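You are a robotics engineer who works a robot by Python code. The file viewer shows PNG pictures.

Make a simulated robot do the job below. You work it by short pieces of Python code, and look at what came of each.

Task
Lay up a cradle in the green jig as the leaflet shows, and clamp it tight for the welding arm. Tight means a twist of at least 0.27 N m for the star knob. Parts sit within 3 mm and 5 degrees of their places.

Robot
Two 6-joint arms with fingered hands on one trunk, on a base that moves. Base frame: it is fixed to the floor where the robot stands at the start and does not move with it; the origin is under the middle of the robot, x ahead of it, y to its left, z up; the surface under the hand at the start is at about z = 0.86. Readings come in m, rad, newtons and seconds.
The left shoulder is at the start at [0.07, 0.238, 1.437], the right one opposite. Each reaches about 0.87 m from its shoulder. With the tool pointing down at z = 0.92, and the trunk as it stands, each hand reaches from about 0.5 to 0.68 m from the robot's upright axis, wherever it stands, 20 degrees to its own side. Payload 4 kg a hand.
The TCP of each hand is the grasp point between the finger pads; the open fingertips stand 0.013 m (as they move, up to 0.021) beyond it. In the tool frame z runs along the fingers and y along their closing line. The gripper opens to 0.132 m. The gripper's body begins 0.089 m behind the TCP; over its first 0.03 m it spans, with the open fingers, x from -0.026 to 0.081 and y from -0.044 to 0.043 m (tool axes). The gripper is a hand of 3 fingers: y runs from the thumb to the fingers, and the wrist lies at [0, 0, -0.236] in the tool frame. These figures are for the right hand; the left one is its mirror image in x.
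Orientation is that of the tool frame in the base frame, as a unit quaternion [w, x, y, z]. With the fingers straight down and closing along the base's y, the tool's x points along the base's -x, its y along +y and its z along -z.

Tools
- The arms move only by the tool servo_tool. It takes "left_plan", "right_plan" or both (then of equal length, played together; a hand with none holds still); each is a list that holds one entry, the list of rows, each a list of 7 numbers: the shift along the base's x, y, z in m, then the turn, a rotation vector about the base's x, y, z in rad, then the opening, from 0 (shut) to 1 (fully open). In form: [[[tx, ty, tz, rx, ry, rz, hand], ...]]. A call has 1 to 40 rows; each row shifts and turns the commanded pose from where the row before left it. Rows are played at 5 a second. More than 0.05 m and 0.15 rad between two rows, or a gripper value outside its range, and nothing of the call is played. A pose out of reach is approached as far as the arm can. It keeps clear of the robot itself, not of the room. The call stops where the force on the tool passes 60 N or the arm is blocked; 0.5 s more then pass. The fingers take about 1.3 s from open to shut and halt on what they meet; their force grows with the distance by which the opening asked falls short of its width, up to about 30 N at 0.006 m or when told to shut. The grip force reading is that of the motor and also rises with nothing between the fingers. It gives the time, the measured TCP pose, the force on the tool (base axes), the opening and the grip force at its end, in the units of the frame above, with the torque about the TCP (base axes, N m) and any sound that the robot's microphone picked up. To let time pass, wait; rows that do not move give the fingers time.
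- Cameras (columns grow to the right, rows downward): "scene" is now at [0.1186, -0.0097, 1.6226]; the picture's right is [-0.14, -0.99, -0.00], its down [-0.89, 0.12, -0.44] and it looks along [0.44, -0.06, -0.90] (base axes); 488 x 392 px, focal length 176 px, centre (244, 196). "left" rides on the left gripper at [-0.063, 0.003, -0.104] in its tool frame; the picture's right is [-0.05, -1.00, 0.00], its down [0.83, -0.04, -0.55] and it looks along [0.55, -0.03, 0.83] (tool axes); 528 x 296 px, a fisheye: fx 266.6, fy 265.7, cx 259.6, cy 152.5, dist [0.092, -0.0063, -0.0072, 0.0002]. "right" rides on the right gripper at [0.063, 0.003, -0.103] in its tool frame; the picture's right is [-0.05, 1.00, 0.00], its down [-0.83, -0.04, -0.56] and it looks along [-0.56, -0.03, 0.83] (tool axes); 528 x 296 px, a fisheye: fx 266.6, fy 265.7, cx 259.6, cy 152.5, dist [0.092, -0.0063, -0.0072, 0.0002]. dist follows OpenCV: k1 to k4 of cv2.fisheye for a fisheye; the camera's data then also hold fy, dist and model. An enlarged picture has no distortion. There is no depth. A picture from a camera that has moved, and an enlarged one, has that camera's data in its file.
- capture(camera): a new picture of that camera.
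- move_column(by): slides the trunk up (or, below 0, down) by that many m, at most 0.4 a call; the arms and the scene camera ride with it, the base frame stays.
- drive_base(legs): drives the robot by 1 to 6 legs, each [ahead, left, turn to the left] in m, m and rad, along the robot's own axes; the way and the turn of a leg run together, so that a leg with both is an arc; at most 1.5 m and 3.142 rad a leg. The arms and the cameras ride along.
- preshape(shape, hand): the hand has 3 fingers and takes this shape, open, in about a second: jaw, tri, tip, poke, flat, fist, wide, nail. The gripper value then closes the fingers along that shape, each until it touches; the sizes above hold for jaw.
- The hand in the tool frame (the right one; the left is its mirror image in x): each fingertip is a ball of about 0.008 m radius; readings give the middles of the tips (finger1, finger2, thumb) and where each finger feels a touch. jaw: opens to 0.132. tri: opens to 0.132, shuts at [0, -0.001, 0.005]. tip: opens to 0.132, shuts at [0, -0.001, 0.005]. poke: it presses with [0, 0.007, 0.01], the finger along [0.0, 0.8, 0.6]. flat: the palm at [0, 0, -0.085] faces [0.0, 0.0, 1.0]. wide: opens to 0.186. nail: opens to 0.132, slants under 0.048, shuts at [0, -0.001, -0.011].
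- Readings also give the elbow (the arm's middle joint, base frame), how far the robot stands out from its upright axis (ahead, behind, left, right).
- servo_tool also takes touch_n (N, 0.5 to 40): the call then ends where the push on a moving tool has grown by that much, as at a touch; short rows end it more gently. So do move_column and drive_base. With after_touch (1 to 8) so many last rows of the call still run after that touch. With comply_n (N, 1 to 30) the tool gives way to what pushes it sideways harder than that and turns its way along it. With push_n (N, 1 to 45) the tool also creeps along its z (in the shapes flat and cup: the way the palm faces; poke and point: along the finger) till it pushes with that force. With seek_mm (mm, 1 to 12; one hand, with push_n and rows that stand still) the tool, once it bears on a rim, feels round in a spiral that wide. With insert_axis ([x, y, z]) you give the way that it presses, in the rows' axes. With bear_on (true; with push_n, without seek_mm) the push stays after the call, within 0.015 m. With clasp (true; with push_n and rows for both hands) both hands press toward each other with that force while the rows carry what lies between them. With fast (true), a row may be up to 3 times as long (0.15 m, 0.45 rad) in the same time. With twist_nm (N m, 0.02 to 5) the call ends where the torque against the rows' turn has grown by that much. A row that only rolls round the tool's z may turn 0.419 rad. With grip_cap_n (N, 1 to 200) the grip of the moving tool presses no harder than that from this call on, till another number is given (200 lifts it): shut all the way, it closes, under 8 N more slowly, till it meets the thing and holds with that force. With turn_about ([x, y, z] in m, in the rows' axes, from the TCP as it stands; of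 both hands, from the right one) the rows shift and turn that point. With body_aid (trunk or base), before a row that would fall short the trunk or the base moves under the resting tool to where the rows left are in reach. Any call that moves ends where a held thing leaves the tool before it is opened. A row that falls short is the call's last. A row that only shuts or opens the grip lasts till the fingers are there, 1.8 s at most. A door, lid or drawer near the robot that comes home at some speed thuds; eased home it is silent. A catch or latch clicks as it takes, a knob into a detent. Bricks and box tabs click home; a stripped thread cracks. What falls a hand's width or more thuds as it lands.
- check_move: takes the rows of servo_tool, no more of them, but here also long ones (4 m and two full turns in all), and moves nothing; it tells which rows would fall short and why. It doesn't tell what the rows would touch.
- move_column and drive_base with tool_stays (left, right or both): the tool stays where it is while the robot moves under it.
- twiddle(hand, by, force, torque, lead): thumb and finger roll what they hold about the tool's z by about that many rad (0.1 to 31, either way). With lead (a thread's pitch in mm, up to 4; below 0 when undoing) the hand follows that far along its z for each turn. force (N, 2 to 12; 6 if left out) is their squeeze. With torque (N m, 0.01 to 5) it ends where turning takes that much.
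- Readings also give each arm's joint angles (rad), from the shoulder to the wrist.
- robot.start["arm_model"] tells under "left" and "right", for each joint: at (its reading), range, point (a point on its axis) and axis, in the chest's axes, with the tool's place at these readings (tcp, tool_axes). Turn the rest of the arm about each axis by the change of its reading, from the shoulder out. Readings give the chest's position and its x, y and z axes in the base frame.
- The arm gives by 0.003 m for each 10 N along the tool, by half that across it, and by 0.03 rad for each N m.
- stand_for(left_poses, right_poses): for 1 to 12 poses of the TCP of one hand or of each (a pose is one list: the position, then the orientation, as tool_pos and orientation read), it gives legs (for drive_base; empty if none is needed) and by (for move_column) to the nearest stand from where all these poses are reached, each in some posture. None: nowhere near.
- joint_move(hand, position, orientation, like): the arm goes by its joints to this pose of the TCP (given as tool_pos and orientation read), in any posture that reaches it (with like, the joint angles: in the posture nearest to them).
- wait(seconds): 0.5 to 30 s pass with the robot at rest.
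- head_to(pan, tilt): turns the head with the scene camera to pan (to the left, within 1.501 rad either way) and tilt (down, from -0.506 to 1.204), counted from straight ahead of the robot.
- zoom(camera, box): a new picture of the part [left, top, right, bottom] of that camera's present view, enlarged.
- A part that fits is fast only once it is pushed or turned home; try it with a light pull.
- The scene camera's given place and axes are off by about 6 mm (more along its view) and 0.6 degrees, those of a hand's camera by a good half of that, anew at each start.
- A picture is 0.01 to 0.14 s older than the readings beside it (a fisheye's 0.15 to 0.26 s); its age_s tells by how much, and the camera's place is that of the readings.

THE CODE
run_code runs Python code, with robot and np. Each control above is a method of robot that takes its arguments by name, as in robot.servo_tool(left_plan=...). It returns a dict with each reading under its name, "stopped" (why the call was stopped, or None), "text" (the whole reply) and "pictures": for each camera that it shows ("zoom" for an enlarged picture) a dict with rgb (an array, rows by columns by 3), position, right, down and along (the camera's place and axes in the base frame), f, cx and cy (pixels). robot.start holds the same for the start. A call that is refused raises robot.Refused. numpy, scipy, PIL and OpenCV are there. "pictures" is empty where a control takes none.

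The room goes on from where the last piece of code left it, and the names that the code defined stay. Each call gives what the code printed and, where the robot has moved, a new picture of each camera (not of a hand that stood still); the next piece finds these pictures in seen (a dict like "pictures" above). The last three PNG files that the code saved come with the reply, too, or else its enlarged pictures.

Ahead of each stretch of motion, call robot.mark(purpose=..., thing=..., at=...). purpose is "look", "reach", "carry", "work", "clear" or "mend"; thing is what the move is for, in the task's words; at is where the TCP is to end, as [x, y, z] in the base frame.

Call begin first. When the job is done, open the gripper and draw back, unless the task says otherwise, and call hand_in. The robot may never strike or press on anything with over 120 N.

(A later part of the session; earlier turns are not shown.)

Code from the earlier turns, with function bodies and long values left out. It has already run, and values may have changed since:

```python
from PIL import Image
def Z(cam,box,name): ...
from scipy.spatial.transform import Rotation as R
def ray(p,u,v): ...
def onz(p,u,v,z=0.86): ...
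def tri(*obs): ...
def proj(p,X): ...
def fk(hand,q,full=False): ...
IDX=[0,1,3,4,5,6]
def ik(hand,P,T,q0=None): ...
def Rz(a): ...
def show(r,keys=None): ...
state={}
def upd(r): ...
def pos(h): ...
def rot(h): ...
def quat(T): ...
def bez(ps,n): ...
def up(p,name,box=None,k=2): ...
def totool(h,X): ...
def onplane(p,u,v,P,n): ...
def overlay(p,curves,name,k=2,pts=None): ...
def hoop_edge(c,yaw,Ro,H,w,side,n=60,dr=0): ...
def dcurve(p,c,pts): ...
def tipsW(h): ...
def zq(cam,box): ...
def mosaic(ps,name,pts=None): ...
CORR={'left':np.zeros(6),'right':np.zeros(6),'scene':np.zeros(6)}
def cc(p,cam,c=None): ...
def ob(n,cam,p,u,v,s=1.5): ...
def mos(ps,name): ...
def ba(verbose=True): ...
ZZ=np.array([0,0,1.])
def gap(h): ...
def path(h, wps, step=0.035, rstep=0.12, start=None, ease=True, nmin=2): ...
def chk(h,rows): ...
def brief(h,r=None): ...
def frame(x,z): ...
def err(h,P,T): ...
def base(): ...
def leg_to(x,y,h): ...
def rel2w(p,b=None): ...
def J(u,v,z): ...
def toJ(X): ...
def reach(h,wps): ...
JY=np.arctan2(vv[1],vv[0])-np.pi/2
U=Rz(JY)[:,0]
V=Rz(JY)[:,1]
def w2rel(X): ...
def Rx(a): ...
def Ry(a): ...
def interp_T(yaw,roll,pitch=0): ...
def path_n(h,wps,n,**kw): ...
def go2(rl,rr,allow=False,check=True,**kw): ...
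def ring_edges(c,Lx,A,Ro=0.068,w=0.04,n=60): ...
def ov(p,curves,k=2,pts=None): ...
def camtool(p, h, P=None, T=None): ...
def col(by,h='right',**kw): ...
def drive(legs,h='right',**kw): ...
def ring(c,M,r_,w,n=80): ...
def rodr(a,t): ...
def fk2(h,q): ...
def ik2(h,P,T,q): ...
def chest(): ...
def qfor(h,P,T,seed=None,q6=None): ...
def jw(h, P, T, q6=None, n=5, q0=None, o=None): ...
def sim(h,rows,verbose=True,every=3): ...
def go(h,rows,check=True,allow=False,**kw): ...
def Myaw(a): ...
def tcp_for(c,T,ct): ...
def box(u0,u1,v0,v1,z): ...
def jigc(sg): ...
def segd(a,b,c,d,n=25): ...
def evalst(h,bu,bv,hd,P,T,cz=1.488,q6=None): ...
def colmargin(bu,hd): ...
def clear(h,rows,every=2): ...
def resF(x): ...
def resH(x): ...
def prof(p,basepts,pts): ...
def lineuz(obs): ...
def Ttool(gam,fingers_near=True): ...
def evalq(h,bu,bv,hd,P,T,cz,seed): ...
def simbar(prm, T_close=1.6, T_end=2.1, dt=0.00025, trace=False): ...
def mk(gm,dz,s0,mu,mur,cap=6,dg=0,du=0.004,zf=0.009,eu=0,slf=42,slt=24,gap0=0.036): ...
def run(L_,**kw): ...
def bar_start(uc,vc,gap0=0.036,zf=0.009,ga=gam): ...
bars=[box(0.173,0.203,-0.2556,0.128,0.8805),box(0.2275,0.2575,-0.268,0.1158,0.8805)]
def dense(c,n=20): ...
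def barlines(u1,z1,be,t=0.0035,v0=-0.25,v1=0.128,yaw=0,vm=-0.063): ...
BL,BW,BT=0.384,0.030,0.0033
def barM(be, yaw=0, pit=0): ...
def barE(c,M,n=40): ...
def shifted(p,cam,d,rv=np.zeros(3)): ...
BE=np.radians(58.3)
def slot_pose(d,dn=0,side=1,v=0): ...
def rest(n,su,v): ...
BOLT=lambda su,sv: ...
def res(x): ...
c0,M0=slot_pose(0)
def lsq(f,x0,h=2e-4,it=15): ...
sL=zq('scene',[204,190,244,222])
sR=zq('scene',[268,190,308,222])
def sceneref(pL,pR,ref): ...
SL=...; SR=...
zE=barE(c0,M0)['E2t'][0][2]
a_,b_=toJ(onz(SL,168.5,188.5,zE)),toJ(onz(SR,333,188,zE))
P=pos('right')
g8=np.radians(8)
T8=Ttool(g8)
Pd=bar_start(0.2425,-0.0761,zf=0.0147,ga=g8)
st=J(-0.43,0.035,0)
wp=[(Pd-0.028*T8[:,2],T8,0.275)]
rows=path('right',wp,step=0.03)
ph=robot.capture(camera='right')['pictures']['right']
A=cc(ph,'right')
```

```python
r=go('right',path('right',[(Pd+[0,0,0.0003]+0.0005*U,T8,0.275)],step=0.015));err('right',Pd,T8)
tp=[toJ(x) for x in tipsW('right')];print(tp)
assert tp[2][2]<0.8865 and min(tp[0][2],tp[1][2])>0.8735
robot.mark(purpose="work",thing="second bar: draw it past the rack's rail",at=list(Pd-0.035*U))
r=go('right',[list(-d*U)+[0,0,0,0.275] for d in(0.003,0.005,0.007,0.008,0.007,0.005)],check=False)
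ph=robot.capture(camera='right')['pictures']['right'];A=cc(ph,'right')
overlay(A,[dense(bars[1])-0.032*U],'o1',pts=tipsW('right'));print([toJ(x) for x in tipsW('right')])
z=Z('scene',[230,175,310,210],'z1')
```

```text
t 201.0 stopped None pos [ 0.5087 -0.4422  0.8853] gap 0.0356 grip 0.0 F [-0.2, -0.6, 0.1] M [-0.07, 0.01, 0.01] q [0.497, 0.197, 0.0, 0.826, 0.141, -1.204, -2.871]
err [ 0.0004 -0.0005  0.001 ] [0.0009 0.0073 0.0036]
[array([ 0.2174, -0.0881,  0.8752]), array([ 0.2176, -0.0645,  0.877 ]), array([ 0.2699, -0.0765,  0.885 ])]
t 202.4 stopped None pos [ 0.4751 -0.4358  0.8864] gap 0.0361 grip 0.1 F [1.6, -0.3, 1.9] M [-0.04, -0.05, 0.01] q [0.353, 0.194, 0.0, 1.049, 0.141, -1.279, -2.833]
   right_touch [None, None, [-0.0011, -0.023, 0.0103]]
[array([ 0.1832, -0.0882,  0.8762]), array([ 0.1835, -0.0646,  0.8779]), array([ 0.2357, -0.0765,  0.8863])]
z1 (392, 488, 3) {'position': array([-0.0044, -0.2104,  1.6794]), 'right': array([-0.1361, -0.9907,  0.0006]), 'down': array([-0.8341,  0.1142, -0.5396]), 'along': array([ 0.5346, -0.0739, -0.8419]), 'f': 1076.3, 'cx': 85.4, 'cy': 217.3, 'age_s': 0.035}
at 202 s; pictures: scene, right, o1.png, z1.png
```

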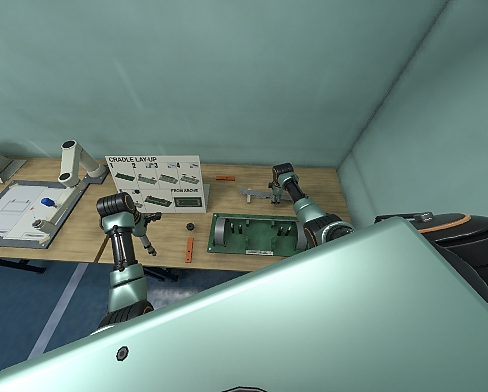

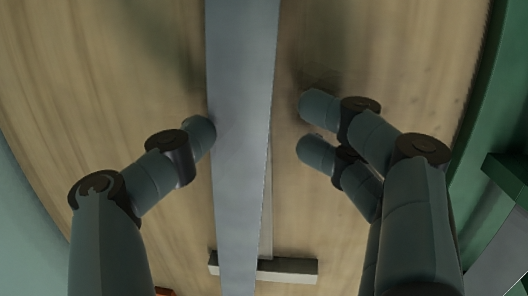

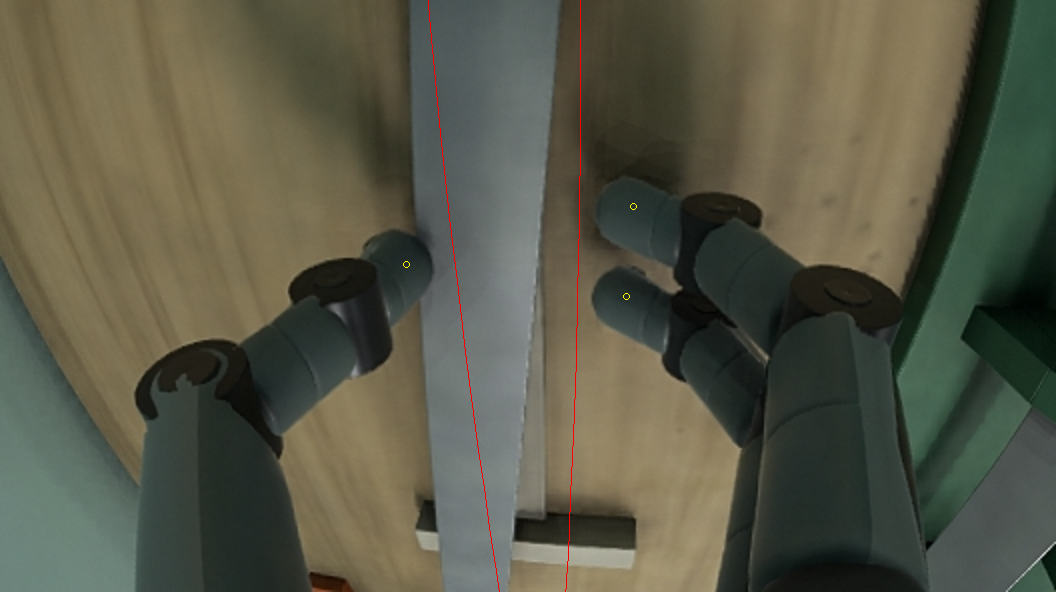

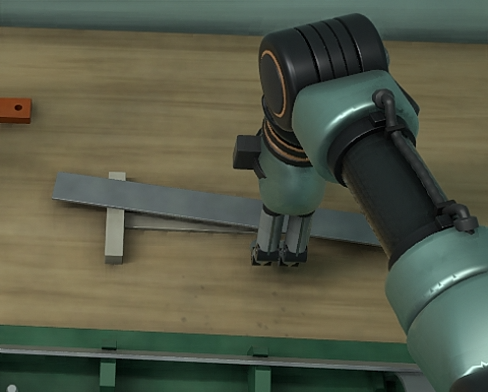

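```python
pts=np.array([toJ(onz(A,u/2,v/2,0.8805))[:2] for u,v in [(560,5),(549,170),(534,330),(515,520),(509,585)]]);pf=np.array([toJ(onz(A,u/2,v/2,0.8805))[:2] for u,v in [(410,5),(413,170),(423,350),(437,520),(443,585)]])
k1_=np.polyfit(pts[:,1],pts[:,0],1);k2_=np.polyfit(pf[:,1],pf[:,0],1);print(k1_,k2_,np.degrees(np.arctan(k1_[0])))
sz=zq('scene',[234,182,262,204]);mos([sz],'m1');S_=cc(z,'scene')
print('left end',toJ(onz(S_,57,172,0.8805)),toJ(onz(S_,52,197,0.8805)),'beam',toJ(onz(S_,110,173,0.877)),toJ(onz(S_,125,173,0.877)))
```

```text
[0.0983 0.2121] [0.098  0.2423] 5.613403256481258
left end [0.2545 0.115  0.8805] [0.2268 0.1176 0.8805] beam [0.2583 0.0667 0.877 ] [0.2591 0.053  0.877 ]
at 202 s; pictures: m1.png
```

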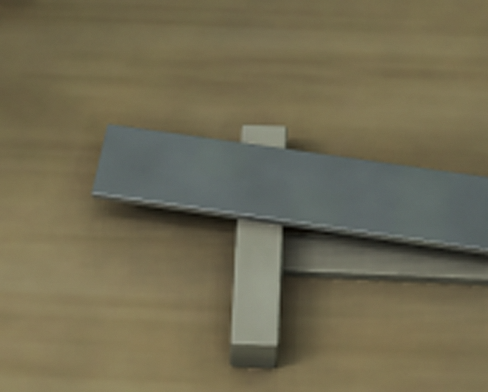

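```python
yb=np.radians(-5.6);Rb=Rz(yb);Ub=Rb@U;Vb=Rb@V;g18=np.radians(18);Tb=Rb@Ttool(g18)
cb0=J(0.2199,-0.0748,0)
Pb=cb0+Rb@(bar_start(0,0,ga=g18)-J(0,0,0))
robot.mark(purpose="reach",thing="second bar on the rack",at=list(Pb))
r=go('right',path('right',[(Pb+[0,0,0.004],Tb,0.275)],step=0.006,rstep=0.07));err('right',Pb,Tb)
r=go('right',[[0,0,-0.0015,0,0,0,0.275]]*6,check=False,allow=True,touch_n=2.5);err('right',Pb,Tb)
def inbar(X): return np.array([(X-cb0)@Ub,(X-cb0)@Vb,X[2]-0.861])
print([inbar(x) for x in tipsW('right')])
z=Z('right',[150,60,380,220],'z1')
```

```text
t 203.7 stopped None pos [ 0.4845 -0.4346  0.8867] gap 0.0361 grip 0.1 F [0.6, -0.5, -0.9] M [0.03, 0.02, -0.01] q [0.258, 0.161, 0.0, 1.164, 0.014, -1.143, -2.662]
err [-0.001   0.0013  0.0038] [ 0.0016 -0.0002 -0.0039]
t 205.2 stopped stopped in row 5 (right hand): the force on the tool changed by as much as was asked; the commanded pose now lies on the row's line, as far along as the tool got pos [ 0.486  -0.4353  0.8808] gap 0.0366 grip 0.0 F [0.2, -1.1, 0.2] M [-0.01, 0.02, 0.01] q [0.267, 0.159, 0.0, 1.136, 0.012, -1.126, -2.663]
   right_touch [None, [-0.0112, 0.0253, 0.0144], None]
   stopped in row 5 (right hand) the force on the tool changed by as much as was asked; the commanded pose now lies on the row's line, as far along as the tool got
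err [ 0.0005  0.0006 -0.0021] [ 0.0033  0.0036 -0.0026]
[array([-0.0244, -0.011 ,  0.0076]), array([-0.024 ,  0.0129,  0.0073]), array([0.0259, 0.0005, 0.0244])]
z1 (528, 528, 3) {'position': array([ 0.4342, -0.4854,  0.9799]), 'right': array([-0.8957,  0.3221, -0.3067]), 'down': array([0.1132, 0.832 , 0.5432]), 'along': array([ 0.4301,  0.4518, -0.7816]), 'f': 565.5, 'cx': 250.0, 'cy': 293.8, 'age_s': 0.21}
at 205 s; pictures: scene, right, z1.png
```

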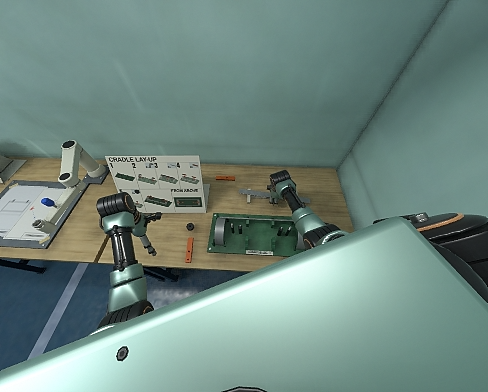

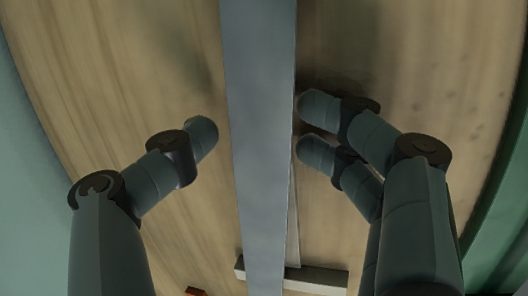

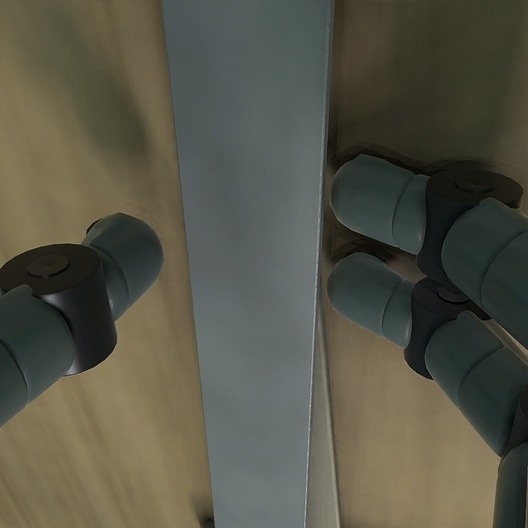

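```python
robot.mark(purpose="work",thing="second bar: roll it up into a face pinch",at=list(pos('right')+[0,0,0.016]))
def barstate(r):
    T=rot('right');tp=np.array(state['right_fingertips']);print('tips tool',tp.round(4).tolist());print('tips',[inbar(x).round(4) for x in tipsW('right')])
    if 'right_touch' in r:
        for t_,c_ in zip(r['right_touch'],tp):
            if t_ is not None:
                n_=T@(np.array(t_)-c_);print('  touch',inbar(pos('right')+T@t_).round(4),'normal elev',np.degrees(np.arctan2(n_[2],abs(n_@Ub))).round(0),'len',np.linalg.norm(n_).round(4))
r=go('right',[[0,0,0.0003,0,0,0,0.23],[0,0,0.0005,0,0,0,0.185]],check=False,allow=True,grip_cap_n=4);barstate(r)
z=Z('right',[150,60,380,220],'z1')
```

```text
t 206.9 stopped None pos [ 0.4859 -0.4352  0.8812] gap 0.0264 grip 3.9 F [0.0, 0.6, 0.1] M [-0.01, -0.03, 0.01] q [0.265, 0.157, 0.0, 1.14, 0.01, -1.127, -2.663]
   right_touch [[0.0124, 0.0162, 0.0009], [-0.0109, 0.0157, 0.0002], [-0.0001, -0.0145, 0.0074]]
tips tool [[0.0125, 0.0219, 0.0053], [-0.012, 0.0207, 0.0049], [-0.0004, -0.0197, 0.0036]]
tips [array([-0.0206, -0.0117,  0.0084]), array([-0.0196,  0.0128,  0.0092]), array([0.0185, 0.0011, 0.0228])]
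  touch [-0.0166 -0.0116  0.0144] normal elev 56.0 len 0.0072
  touch [-0.0162  0.0117  0.0152] normal elev 61.0 len 0.0069
  touch [0.0147 0.0008 0.0176] normal elev -54.0 len 0.0064
z1 (528, 528, 3) {'position': array([ 0.434 , -0.4853,  0.9802]), 'right': array([-0.8953,  0.3221, -0.3077]), 'down': array([0.1128, 0.8321, 0.543 ]), 'along': array([ 0.431 ,  0.4514, -0.7813]), 'f': 565.5, 'cx': 250.0, 'cy': 293.8, 'age_s': 0.195}
at 207 s; pictures: scene, right, z1.png
```

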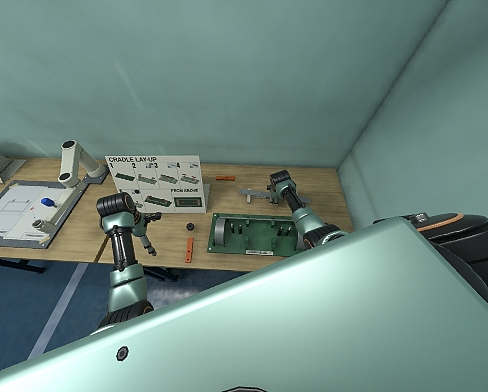

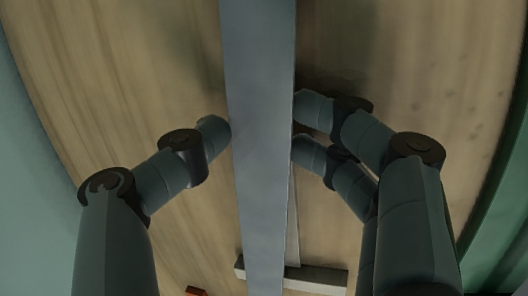

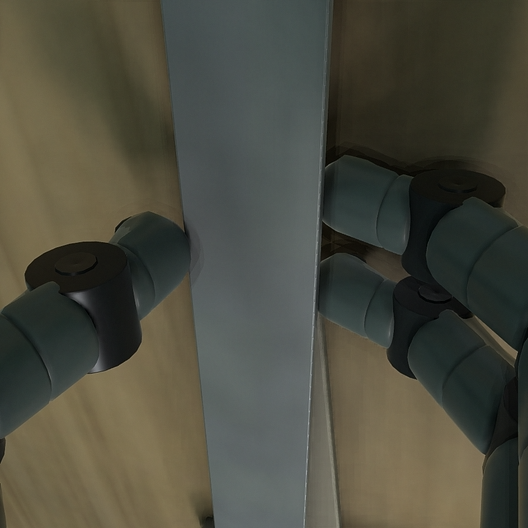

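```python
piv=tipsW('right')[:2].mean(0);Rr=R.from_rotvec(np.radians(2.5)*Vb)
print('gamma after',np.degrees(np.arcsin((Rr.as_matrix()@rot('right'))[:,2]@Ub)))
d=Rr.apply(pos('right')-piv)+piv-pos('right')
r=go('right',[[0,0,0,0,0,0,0.24],list(d)+list(Rr.as_rotvec())+[0.24],[0,0,0,0,0,0,0.165]],check=False,allow=True,grip_cap_n=22);barstate(r)
z=Z('right',[150,60,380,220],'z1')
```

```text
gamma after 15.33908696154349
t 208.8 stopped None pos [ 0.482  -0.4356  0.8798] gap 0.0157 grip 4.5 F [-4.1, 0.8, -0.7] M [0.06, 0.05, 0.1] q [0.297, 0.161, 0.0, 1.098, 0.031, -1.162, -2.681]
   right_touch [[0.0108, 0.0239, -0.0177], [-0.0158, 0.0126, 0.013], None]
tips tool [[0.012, 0.0108, 0.0034], [-0.0118, 0.0154, 0.0039], [-0.0004, -0.0092, 0.001]]
tips [array([-0.0145, -0.0128,  0.0128]), array([-0.0189,  0.011 ,  0.011 ]), array([ 0.0041, -0.0003,  0.0202])]
  touch [-0.0327 -0.0115  0.0297] normal elev 43.0 len 0.0249
  touch [-0.0138  0.015   0.0029] normal elev -58.0 len 0.0103
z1 (528, 528, 3) {'position': array([ 0.4357, -0.4852,  0.9803]), 'right': array([-0.9106,  0.3209, -0.2603]), 'down': array([0.1381, 0.8301, 0.5402]), 'along': array([ 0.3894,  0.4559, -0.8003]), 'f': 565.5, 'cx': 250.0, 'cy': 293.8, 'age_s': 0.198}
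at 209 s; pictures: scene, right, z1.png
```

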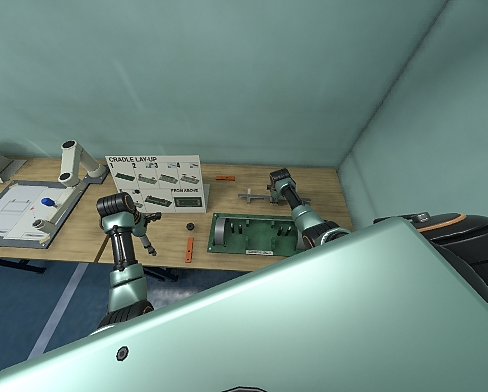

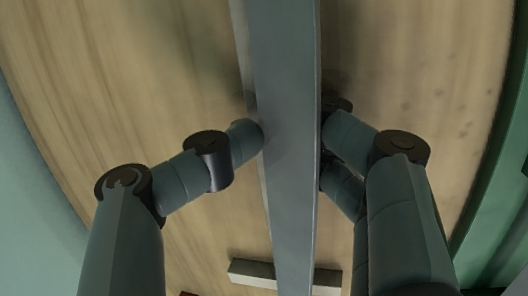

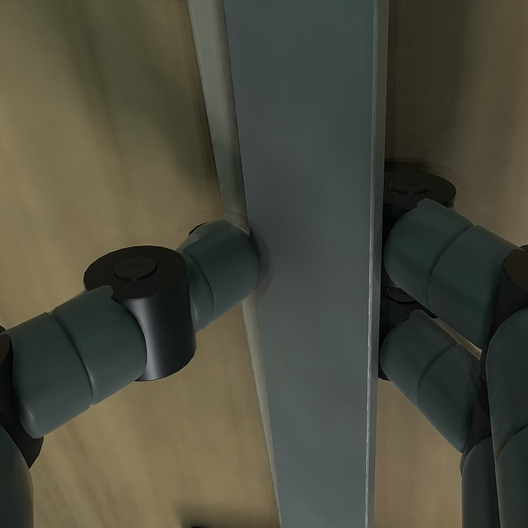

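```python
import inspect
r=robot.capture(camera='right')
print(r.keys())
```

```text
dict_keys(['stopped', 'text', 'taken', 'pictures'])
at 209 s; pictures: none, as the robot has not moved
```

```python
pr=robot.capture(camera='right')['pictures']['right']
ps=robot.capture(camera='scene')['pictures']['scene']
Image.fromarray(pr['rgb']).resize((1056,592),Image.BICUBIC).save('a.png')
Image.fromarray(ps['rgb']).resize((976,784),Image.BICUBIC).save('b.png')
uv=proj(cc(ps,'scene'),np.array([pos('right')]))[0];print(uv)
pz=Z('scene',[int(uv[0]-60),int(uv[1]-45),int(uv[0]+60),int(uv[1]+45)],'c')
brief('right');barstate(state)
print(state['right_touch'] if 'right_touch' in state else None)
print(CORR)
```

```text
[273.8336 196.0054]
c (392, 488, 3) {'position': array([-0.0055, -0.2102,  1.6794]), 'right': array([-0.1361, -0.9907,  0.0006]), 'down': array([-0.8338,  0.1143, -0.5401]), 'along': array([ 0.535 , -0.074 , -0.8416]), 'f': 717.6, 'cx': 126.1, 'cy': 196.0, 'age_s': 0.033}
t 208.8 stopped None pos [ 0.482  -0.4356  0.8798] gap 0.0157 grip 4.5 F [-4.1, 0.8, -0.7] M [0.06, 0.05, 0.1] q [0.297, 0.161, 0.0, 1.098, 0.031, -1.162, -2.681]
tips tool [[0.012, 0.0108, 0.0034], [-0.0118, 0.0154, 0.0039], [-0.0004, -0.0092, 0.001]]
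tips [array([-0.0145, -0.0128,  0.0128]), array([-0.0189,  0.011 ,  0.011 ]), array([ 0.0041, -0.0003,  0.0202])]
  touch [-0.0327 -0.0115  0.0297] normal elev 43.0 len 0.0249
  touch [-0.0138  0.015   0.0029] normal elev -58.0 len 0.0103
[[0.0108, 0.0239, -0.0177], [-0.0158, 0.0126, 0.013], None]
{'left': array([-0.0053,  0.0025, -0.0038, -0.0017, -0.0051,  0.0048]), 'right': array([ 0.0009,  0.0029,  0.0002, -0.0001,  0.0045, -0.0057]), 'scene': array([-0.0005,  0.0039, -0.0069,  0.0048, -0.0049,  0.0014])}
at 209 s; pictures: a.png, b.png, c.png
```

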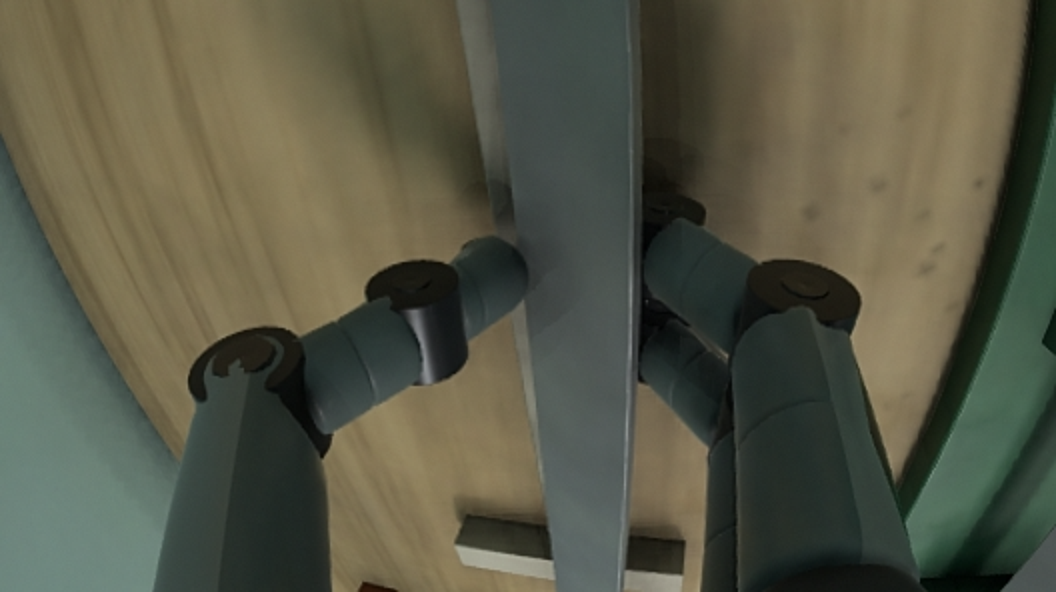

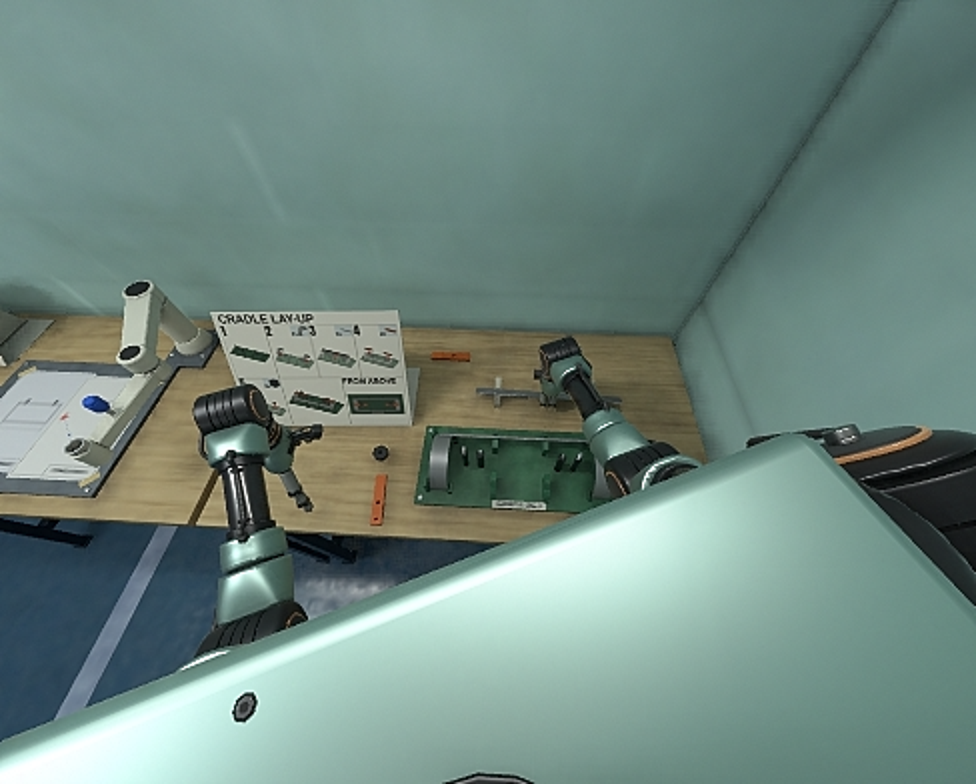

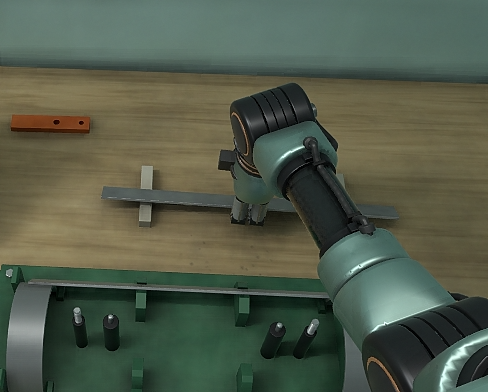

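```python
pz1=Z('right',[220,70,380,200],'a')
pz2=Z('right',[215,200,355,296],'b')
pz3=Z('right',[200,0,360,90],'c')
print(BL,BW,BT,BE)
```

```text
a (528, 528, 3) {'position': array([ 0.4357, -0.4852,  0.9803]), 'right': array([-0.9106,  0.3209, -0.2603]), 'down': array([0.1381, 0.8301, 0.5402]), 'along': array([ 0.3894,  0.4559, -0.8003]), 'f': 824.2, 'cx': 126.0, 'cy': 323.7, 'age_s': 0.198}
b (528, 528, 3) {'position': array([ 0.4357, -0.4852,  0.9803]), 'right': array([-0.9106,  0.3209, -0.2603]), 'down': array([0.1381, 0.8301, 0.5402]), 'along': array([ 0.3894,  0.4559, -0.8003]), 'f': 908.6, 'cx': 164.9, 'cy': -92.1, 'age_s': 0.198}
c (528, 528, 3) {'position': array([ 0.4357, -0.4852,  0.9803]), 'right': array([-0.9106,  0.3209, -0.2603]), 'down': array([0.1381, 0.8301, 0.5402]), 'along': array([ 0.3894,  0.4559, -0.8003]), 'f': 784.2, 'cx': 193.2, 'cy': 612.4, 'age_s': 0.198}
0.384 0.03 0.0033 1.017526953912694
at 209 s; pictures: a.png, b.png, c.png
```

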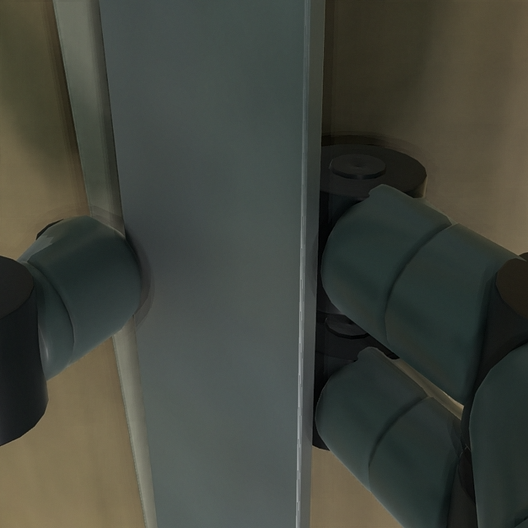

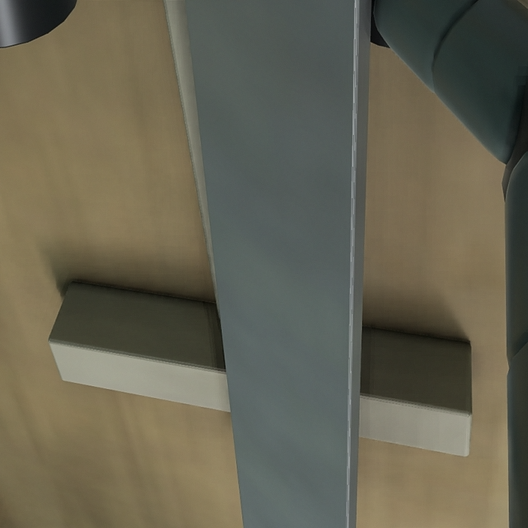

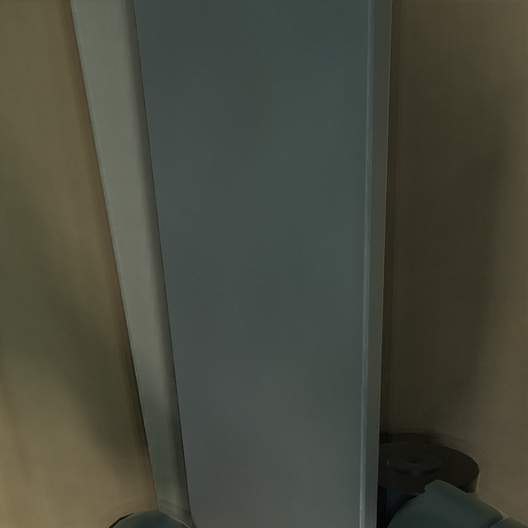

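```python
obsb=[(pz1,'E1t',[(100,0),(121,200),(157,527)]),(pz1,'E2t',[(308,0),(297,527)]),(pz1,'E2b',[(325,0),(311,527)]),
(pz2,'E1t',[(185,0),(228,380),(242,527)]),(pz2,'E2t',[(357,0),(348,527)]),(pz2,'E2b',[(371,0),(357,527)]),
(pz3,'E1t',[(133,0),(191,520)]),(pz3,'E2t',[(372,0),(364,527)]),(pz3,'E2b',[(392,0),(377,527)])]
def fb(x,prior=True):
    c=cb0+x[0]*Ub+(0.861+x[1])*ZZ
    M=barM(x[2],x[3],x[4]);E=barE(c,M)
    o=[dcurve(shifted(p,'right',x[5:8]),E[k],pts) for p,k,pts in obsb]
    e1=E['E1b'];
    ex=[(e1[6,2]-0.877)/0.0005,(e1[-7,2]-0.877)/0.0005] if prior else []
    return np.r_[np.concatenate(o),ex,x[5:8]/0.001]
for pr_ in (True,False):
    x,res=lsq(lambda x:fb(x,pr_),[-0.015,0.025,0.5,-0.097,0,0,0,0])
    print(x[:2],np.degrees(x[2:5]),x[5:],res.round(1))
    c=cb0+x[0]*Ub+(0.861+x[1])*ZZ;M=barM(x[2],x[3],x[4]);E=barE(c,M,41)
    print({k:inbar(e[20]).round(4) for k,e in E.items()})
print(cb0)
```

```text
[-0.0222  0.0269] [33.8032 -5.9975 -6.4735] [-0.0002  0.0036  0.0029] [ 18.7  11.5   2.1  19.   16.9  22.8  18.4   2.7  14.1 -18.   10.4 -48.3  -8.6 -49.7  32.3  10.1  39.5   0.7  44.    3.9  32.5 -27.3  -0.2   3.6
   2.9]
{'E1b': array([-0.0106, -0.0012,  0.0173]), 'E1t': array([-0.0088, -0.0009,  0.02  ]), 'E2t': array([-0.0338,  0.0012,  0.0365]), 'E2b': array([-0.0356,  0.0009,  0.0337])}
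[-0.0309  0.0673] [-47.6998  -7.404  -16.7847] [-0.0468 -0.0663  0.    ] [ -942.1  -756.1  -452.4  -429.4  -241.4  -463.1  -262.8  -621.4  -268.9  -131.8  -314.   -127.9  -338.7  -138.4 -1178.5  -695.8  -516.4  -331.3
  -557.6  -356.4   -46.8   -66.3     0. ]
{'E1b': array([-0.0197,  0.0025,  0.0771]), 'E1t': array([-0.0222,  0.0033,  0.0792]), 'E2t': array([-0.0421, -0.0025,  0.0575]), 'E2b': array([-0.0397, -0.0033,  0.0555])}
[ 0.487  -0.4363  0.    ]
at 209 s; pictures: none, as the robot has not moved
```

```python
print(rot('right').round(3), Ub,Vb)
def fb(x,prior=True):
    c=cb0+x[0]*Ub+(0.861+x[1])*ZZ
    M=barM(x[2],x[3],x[4]);E=barE(c,M)
    o=[dcurve(shifted(p,'right',x[5:8]),E[k][10:],pts) for p,k,pts in obsb]
    e1=E['E1b'];
    ex=[(e1[6,2]-0.877)/0.0005,(e1[-7,2]-0.877)/0.0005] if prior else []
    return np.r_[np.concatenate(o),ex,x[5:8]/0.001]
for pr_ in (True,False):
    x,res=lsq(lambda x:fb(x,pr_),[-0.015,0.025,0.5,-0.097,0,0,0,0])
    print(x[:2],np.degrees(x[2:5]),x[5:],res.round(1))
    c=cb0+x[0]*Ub+(0.861+x[1])*ZZ;M=barM(x[2],x[3],x[4]);E=barE(c,M,41)
    print({k:inbar(e[20]).round(4) for k,e in E.items()})
```

```text
[[-0.283 -0.927  0.248]
 [-0.959  0.272 -0.08 ]
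 [ 0.006 -0.26  -0.966]] [ 0.959  -0.2834  0.    ] [0.2834 0.959  0.    ]
[-0.0207  0.0245] [28.3223 -2.2562 -0.0008] [0.     0.     0.0006] [ 1.1 -0.  -0.2  0.1 -1.4 -0.7  0.6  0.3  1.2 -1.  -0.3  0.2 -1.   0.3 -0.7 -0.3  0.2  1.7 -0.1  0.2 -0.1 -0.2  0.   0.   0.6]
{'E1b': array([-0.0083,  0.0007,  0.0159]), 'E1t': array([-0.0067,  0.0008,  0.0188]), 'E2t': array([-0.0331, -0.0007,  0.0331]), 'E2b': array([-0.0346, -0.0008,  0.0302])}
[-0.0206  0.0233] [27.8692 -2.2574 -0.0066] [ 0.  0. -0.] [ 1.  -0.1 -0.3 -0.1 -1.5 -0.5  0.7  0.2  1.2 -1.8 -0.4  0.1 -0.8  0.4 -0.8 -0.3  0.   1.6  0.2  0.4  0.   0.  -0. ]
{'E1b': array([-0.0081,  0.0007,  0.0148]), 'E1t': array([-0.0066,  0.0008,  0.0177]), 'E2t': array([-0.033 , -0.0007,  0.0318]), 'E2b': array([-0.0346, -0.0008,  0.0288])}
at 209 s; pictures: none, as the robot has not moved
```

```python
print(inbar(pos('right')))
robot.mark(purpose='mend',thing='second flat bar',at=[float(a) for a in pos('right')+0.0085*ZZ])
dy=np.radians(3.2)/4
rows=[[0,0,dz,0,0,dy,o] for dz,o in zip([0.0022,0.0021,0.0021,0.0021],[0.19,0.217,0.244,0.27])]+[[0,0,0,0,0,0,0.27]]
r=go('right',rows,grip_cap_n=14)
Ub=Rz(np.radians(3.2))@Ub if Rz(0.1).shape==(3,3) else Ub
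Vb=np.cross(ZZ,Ub);print(Ub,np.degrees(np.arctan2(Ub@V,Ub@U)))
barstate(r)
pz1=Z('right',[210,70,370,200],'a')
pz2=Z('right',[215,200,355,296],'b')
```

```text
[-0.005  -0.0007  0.0188]
t 210.3 stopped None pos [ 0.486  -0.4362  0.89  ] gap 0.0397 grip 0.1 F [-0.7, -0.4, -1.3] M [-0.02, -0.02, 0.02] q [0.284, 0.175, 0.0, 1.141, 0.058, -1.183, -2.735]
   right_touch [[0.011, 0.0289, -0.0055], [-0.0121, 0.0285, -0.0056], None]
[ 0.9733 -0.2294  0.    ] -2.4000000000000017
tips tool [[0.0113, 0.0295, 0.0057], [-0.012, 0.0287, 0.0055], [-0.0004, -0.0267, 0.0037]]
tips [array([-0.028 , -0.0113,  0.0157]), array([-0.0272,  0.012 ,  0.0161]), array([0.0257, 0.0001, 0.0325])]
  touch [-0.0304 -0.0109  0.0267] normal elev 78.0 len 0.0112
  touch [-0.0299  0.0122  0.0268] normal elev 76.0 len 0.0111
a (528, 528, 3) {'position': array([ 0.4421, -0.4898,  0.9886]), 'right': array([-0.9236,  0.2767, -0.2655]), 'down': array([0.0944, 0.8352, 0.5418]), 'along': array([ 0.3717,  0.4753, -0.7975]), 'f': 830.6, 'cx': 159.4, 'cy': 323.8, 'age_s': 0.193}
b (528, 528, 3) {'position': array([ 0.4421, -0.4898,  0.9886]), 'right': array([-0.9236,  0.2767, -0.2655]), 'down': array([0.0944, 0.8352, 0.5418]), 'along': array([ 0.3717,  0.4753, -0.7975]), 'f': 908.6, 'cx': 164.9, 'cy': -92.1, 'age_s': 0.193}
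at 211 s; pictures: scene, right, a.png, b.png
```

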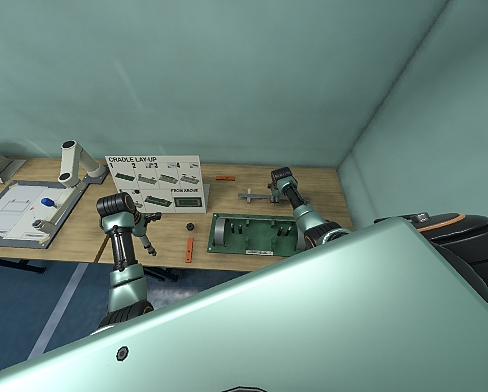

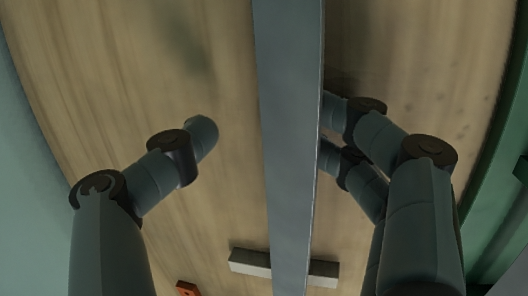

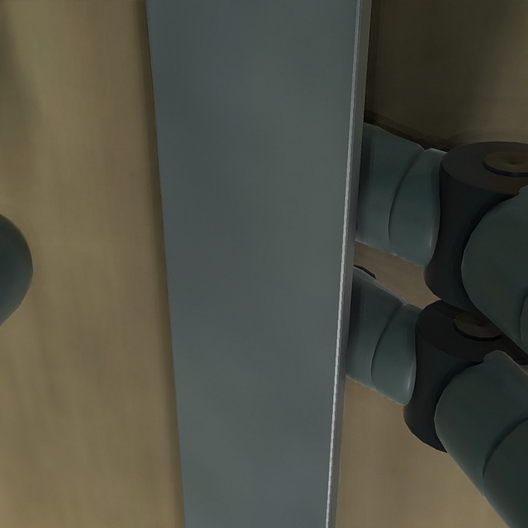

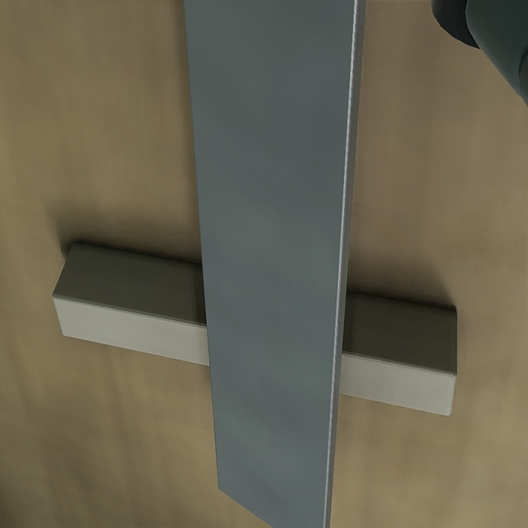

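```python
obsb=[(pz1,'E1t',[(146,0),(185,527)]),(pz1,'E2t',[(357,0),(327,527)]),(pz1,'E2b',[(371,0),(336,527)]),
(pz2,'E1t',[(184,0),(218,487)]),(pz2,'E2t',[(355,0),(325,527)]),(pz2,'E2b',[(367,0),(332,527)])]
for pr_ in (True,False):
    x,res=lsq(lambda x:fb(x,pr_),[-0.015,0.025,0.5,-0.04,0,0,0,0])
    print(x[:2],np.degrees(x[2:5]),x[5:],res.round(1))
    c=cb0+x[0]*Ub+(0.861+x[1])*ZZ;M=barM(x[2],x[3],x[4]);E=barE(c,M,41)
    print({k:inbar(e[20]).round(4) for k,e in E.items()})
    print('end',inbar(onplane(cc(pz2,'right'),(218,487),c+M[:,2]*BT/2,M[:,2])))
print(inbar(pos('right')),np.degrees(np.arcsin(rot('right')[:,2]@Ub)),np.degrees(np.arctan2(rot('right')[:,0]@U,-rot('right')[:,0]@V)))
```

```text
[-0.0147  0.0234] [22.8991 -1.2973  0.0599] [ 0.      0.     -0.0007] [-0.3  0.  -0.4  0.2  0.2  0.2  0.7 -1.1 -0.6  0.   0.5  0.5 -0.1  0.5  0.   0.  -0.7]
{'E1b': array([-0.0015,  0.0003,  0.0161]), 'E1t': array([-0.0003,  0.0003,  0.0191]), 'E2t': array([-0.0279, -0.0003,  0.0308]), 'E2b': array([-0.0292, -0.0003,  0.0278])}
Traceback (most recent call last):
  File "code136", line 8, in <module>
    print('end',inbar(onplane(cc(pz2,'right'),(218,487),c+M[:,2]*BT/2,M[:,2])))
                      ~~~~~~~^^^^^^^^^^^^^^^^^^^^^^^^^^^^^^^^^^^^^^^^^^^^^^^^
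TypeError: onplane() missing 1 required positional argument: 'n'
at 211 s; pictures: none, as the robot has not moved
```

```python
print('end',inbar(onplane(cc(pz2,'right'),218,487,c+M[:,2]*BT/2,M[:,2])))
print(inbar(pos('right')),np.degrees(np.arcsin(rot('right')[:,2]@Ub)),np.degrees(np.arctan2(rot('right')[:,0]@U,-rot('right')[:,0]@V)))
st=[(-0.7,3.0,0.24),(-0.7,3.0,0.21),(-0.8,2.4,0.17),(-1.0,1.3,0.12),(-1.0,0.9,0.07),(-0.8,0.5,0.0),(0,0,0),(0,0,0),(0,0,0)]
rows=[list(a*1e-3*Ub+b*1e-3*ZZ)+[0,0,np.radians(0.3) if i<4 else 0,o] for i,(a,b,o) in enumerate(st)]
robot.mark(purpose='reach',thing='second flat bar',at=[float(a) for a in pos('right')+0.011*ZZ-0.005*Ub])
r=go('right',rows,grip_cap_n=14)
barstate(r)
pz1=Z('right',[190,70,350,200],'a')
pz2=Z('right',[195,200,335,296],'b')
```

```text
end [-0.0034  0.1931  0.0191]
[-0.001  -0.0001  0.029 ] 15.326520139422177 -2.7688031989029396
t 213.4 stopped None pos [ 0.4785 -0.4341  0.901 ] gap 0.0088 grip 14.4 F [-1.2, -0.2, 1.8] M [0.01, 0.02, -0.02] q [0.255, 0.18, 0.0, 1.222, 0.07, -1.232, -2.758]
   left_mean force [0.18, -0.02, 0.11]
   right_mean force [-1.58, -0.28, 2.31]
   right_touch [[0.0121, 0.0058, 0.0018], [-0.0117, 0.0046, 0.0011], [-0.0002, 0.0007, 0.0023]]
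tips tool [[0.0128, 0.01, 0.0041], [-0.0117, 0.0102, 0.0036], [0.0007, -0.0053, 0.0008]]
tips [array([-0.0171, -0.0128,  0.0335]), array([-0.0179,  0.0117,  0.0337]), array([-0.0035, -0.0004,  0.0406])]
  touch [-0.0136 -0.012   0.0368] normal elev 44.0 len 0.0048
  touch [-0.0132  0.0118  0.0376] normal elev 39.0 len 0.0061
  touch [-0.0089  0.0004  0.0376] normal elev -29.0 len 0.0062
a (528, 528, 3) {'position': array([ 0.4373, -0.4898,  1.0014]), 'right': array([-0.9308,  0.2514, -0.2653]), 'down': array([0.0722, 0.838 , 0.5409]), 'along': array([ 0.3584,  0.4843, -0.7981]), 'f': 838.5, 'cx': 228.0, 'cy': 323.4, 'age_s': 0.213}
b (528, 528, 3) {'position': array([ 0.4373, -0.4898,  1.0014]), 'right': array([-0.9308,  0.2514, -0.2653]), 'down': array([0.0722, 0.838 , 0.5409]), 'along': array([ 0.3584,  0.4843, -0.7981]), 'f': 915.1, 'cx': 242.6, 'cy': -90.8, 'age_s': 0.213}
at 213 s; pictures: scene, right, a.png, b.png
```

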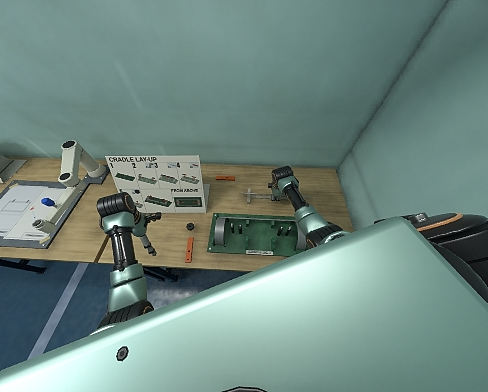

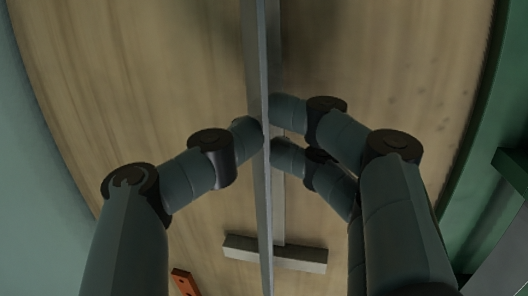

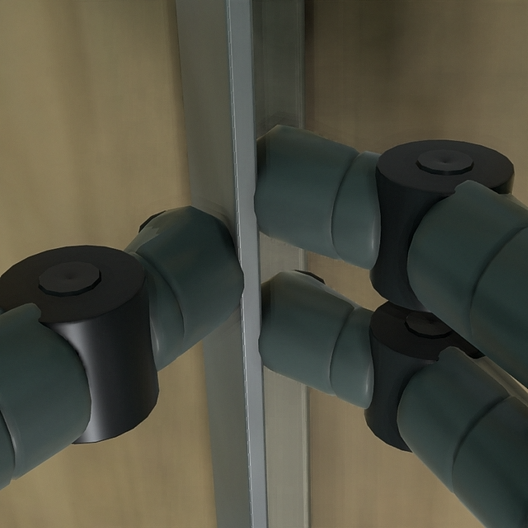

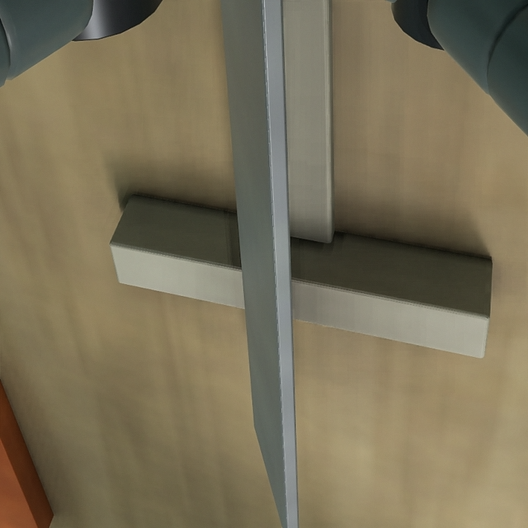

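```python
obsb=[(pz1,'E1t',[(175,0),(191,200),(217,527)]),(pz1,'E2t',[(227,0),(250,527)]),(pz1,'E2b',[(251,0),(268,527)]),
(pz2,'E1t',[(221,0),(254,428)]),(pz2,'E2t',[(263,0),(287,527)]),(pz2,'E2b',[(282,0),(298,527)])]
for pr_ in (True,False):
    x,res=lsq(lambda x:fb(x,pr_),[-0.008,0.03,1.1,-0.02,0,0,0,0])
    print(x[:2],np.degrees(x[2:5]),x[5:],res.round(1))
    c=cb0+x[0]*Ub+(0.861+x[1])*ZZ;M=barM(x[2],x[3],x[4]);E=barE(c,M,41)
    print({k:inbar(e[20]).round(4) for k,e in E.items()})
    print('end',inbar(onplane(cc(pz2,'right'),254,428,c+M[:,2]*BT/2,M[:,2])))
    print('c tool',totool('right',c),'M tool',(rot('right').T@M).round(3))
```

```text
[-0.0039  0.0296] [59.3225 -0.96   -0.0065] [ 0.     -0.0001  0.001 ] [-0.4 -0.2  0.1  1.5 -0.6 -1.5 -0.7  0.8  9.9  2.   0.9 -1.  -1.2 -0.2 -0.3  0.  -0.1  1. ]
{'E1b': array([0.0023, 0.0002, 0.0159]), 'E1t': array([0.0052, 0.0002, 0.0176]), 'E2t': array([-0.0101, -0.0002,  0.0434]), 'E2b': array([-0.013 , -0.0002,  0.0417])}
end [-0.0005  0.1921  0.019 ]
c tool [ 0.0002 -0.002   0.0113] M tool [[-1.     0.008  0.001]
 [ 0.001  0.265 -0.964]
 [-0.008 -0.964 -0.265]]
[-0.0026  0.024 ] [58.6672 -0.3286  2.2558] [-0.0001 -0.0003 -0.    ] [-1.7 -0.8  0.5 -0.  -1.4 -1.4 -1.1  0.9  1.6  0.9  0.5 -1.3 -1.9 -0.1 -0.3 -0. ]
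{'E1b': array([0.0038, 0.0008, 0.0104]), 'E1t': array([0.0066, 0.0008, 0.0121]), 'E2t': array([-0.009 , -0.0008,  0.0377]), 'E2b': array([-0.0118, -0.0008,  0.036 ])}
end [-0.0011  0.1881  0.021 ]
c tool [ 0.0002 -0.0017  0.017 ] M tool [[-0.999  0.048  0.012]
 [ 0.001  0.275 -0.961]
 [-0.049 -0.96  -0.275]]
at 213 s; pictures: none, as the robot has not moved
```

```python
ct=np.array([0,0.001,0.011])
Tn=Ttool(np.radians(-31.7))
print(toJ(np.r_[base()[:2],0]),np.degrees(base()[2]-JY),chest()[0])
for bu,bv,hd in [(-0.4255,0.0276,23),(-0.46,0.03,23),(-0.50,0.04,20),(-0.50,0.04,23),(-0.53,0.04,23),(-0.56,0.04,23),(-0.53,0.04,10),(-0.54,0.0,0),(-0.56,0.1,10),(-0.58,0.04,20),(-0.53,0.0,23),(-0.53,0.08,23)]:
    out=[]
    for d in (0.05,0.022,0):
        c_,M_=slot_pose(d,0.001,-1)
        P=tcp_for(c_,Tn,ct)
        q,e,el=evalq('right',bu,bv,hd,P,Tn,1.487,np.array(state['right_joint angles']))
        out.append((q[IDX].round(2).tolist(),round(e,4)))
    print((bu,bv,hd),out)
```

```text
[-0.4259  0.0276  0.    ] 22.95070970112755 [-0.1269 -0.2109  1.4853]
(-0.4255, 0.0276, 23) [([0.17, -0.02, 1.45, 0.23, -2.01, -2.66], np.float64(0.0447)), ([0.13, -0.03, 1.42, 0.2, -2.01, -2.68], np.float64(0.0185)), ([0.1, -0.04, 1.39, 0.19, -2.0, -2.69], np.float64(0.0))]
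(-0.46, 0.03, 23) [([0.27, 0.02, 1.31, 0.26, -2.01, -2.68], np.float64(0.0326)), ([0.23, 0.01, 1.29, 0.24, -2.01, -2.69], np.float64(0.0084)), ([0.21, -0.0, 1.26, 0.22, -1.98, -2.7], np.float64(0.0))]
(-0.5, 0.04, 20) [([0.44, 0.01, 1.07, 0.21, -2.01, -2.76], np.float64(0.0082)), ([0.4, -0.0, 1.05, 0.2, -1.97, -2.76], np.float64(0.0)), ([0.38, -0.01, 1.03, 0.19, -1.92, -2.77], np.float64(0.0))]
(-0.5, 0.04, 23) [([0.39, 0.07, 1.14, 0.28, -2.01, -2.72], np.float64(0.0145)), ([0.35, 0.06, 1.12, 0.27, -1.99, -2.73], np.float64(0.0)), ([0.33, 0.05, 1.1, 0.26, -1.94, -2.74], np.float64(0.0))]
(-0.53, 0.04, 23) [([0.5, 0.09, 0.96, 0.28, -1.99, -2.76], np.float64(0.0)), ([0.47, 0.07, 0.95, 0.27, -1.93, -2.76], np.float64(0.0)), ([0.44, 0.06, 0.92, 0.26, -1.89, -2.77], np.float64(0.0))]
(-0.56, 0.04, 23) [([0.64, 0.1, 0.73, 0.26, -1.9, -2.8], np.float64(0.0)), ([0.61, 0.09, 0.72, 0.25, -1.85, -2.8], np.float64(0.0)), ([0.58, 0.08, 0.69, 0.25, -1.8, -2.81], np.float64(0.0))]
(-0.53, 0.04, 10) [([0.86, -0.14, 0.33, 0.07, -1.73, -2.84], np.float64(0.0)), ([0.84, -0.15, 0.29, 0.06, -1.66, -2.84], np.float64(0.0)), ([0.83, -0.15, 0.23, 0.06, -1.6, -2.85], np.float64(0.0009))]
(-0.54, 0.0, 0) [([0.85, -0.33, 0.37, -0.04, -1.79, -2.74], np.float64(0.0644)), ([0.83, -0.33, 0.33, -0.05, -1.73, -2.74], np.float64(0.0653)), ([0.79, -0.33, 0.33, -0.06, -1.69, -2.74], np.float64(0.0662))]
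(-0.56, 0.1, 10) [([0.86, -0.04, 0.36, 0.09, -1.77, -2.94], np.float64(0.0102)), ([0.83, -0.04, 0.33, 0.08, -1.71, -2.94], np.float64(0.0109)), ([0.8, -0.04, 0.33, 0.08, -1.68, -2.94], np.float64(0.0119))]
(-0.58, 0.04, 20) [([0.92, 0.05, 0.23, 0.19, -1.68, -2.87], np.float64(0.0224)), ([0.9, 0.04, 0.2, 0.19, -1.63, -2.87], np.float64(0.0659)), ([0.81, 0.04, 0.31, 0.19, -1.65, -2.86], np.float64(0.0135))]
(-0.53, 0.0, 23) [([0.57, 0.01, 0.86, 0.23, -1.94, -2.72], np.float64(0.0)), ([0.53, 0.0, 0.84, 0.22, -1.89, -2.73], np.float64(0.0)), ([0.51, -0.0, 0.82, 0.21, -1.84, -2.73], np.float64(0.0))]
(-0.53, 0.08, 23) [([0.45, 0.16, 1.03, 0.33, -2.01, -2.79], np.float64(0.0032)), ([0.41, 0.15, 1.02, 0.32, -1.96, -2.79], np.float64(0.0)), ([0.38, 0.14, 1.0, 0.31, -1.91, -2.8], np.float64(0.0))]
at 213 s; pictures: none, as the robot has not moved
```

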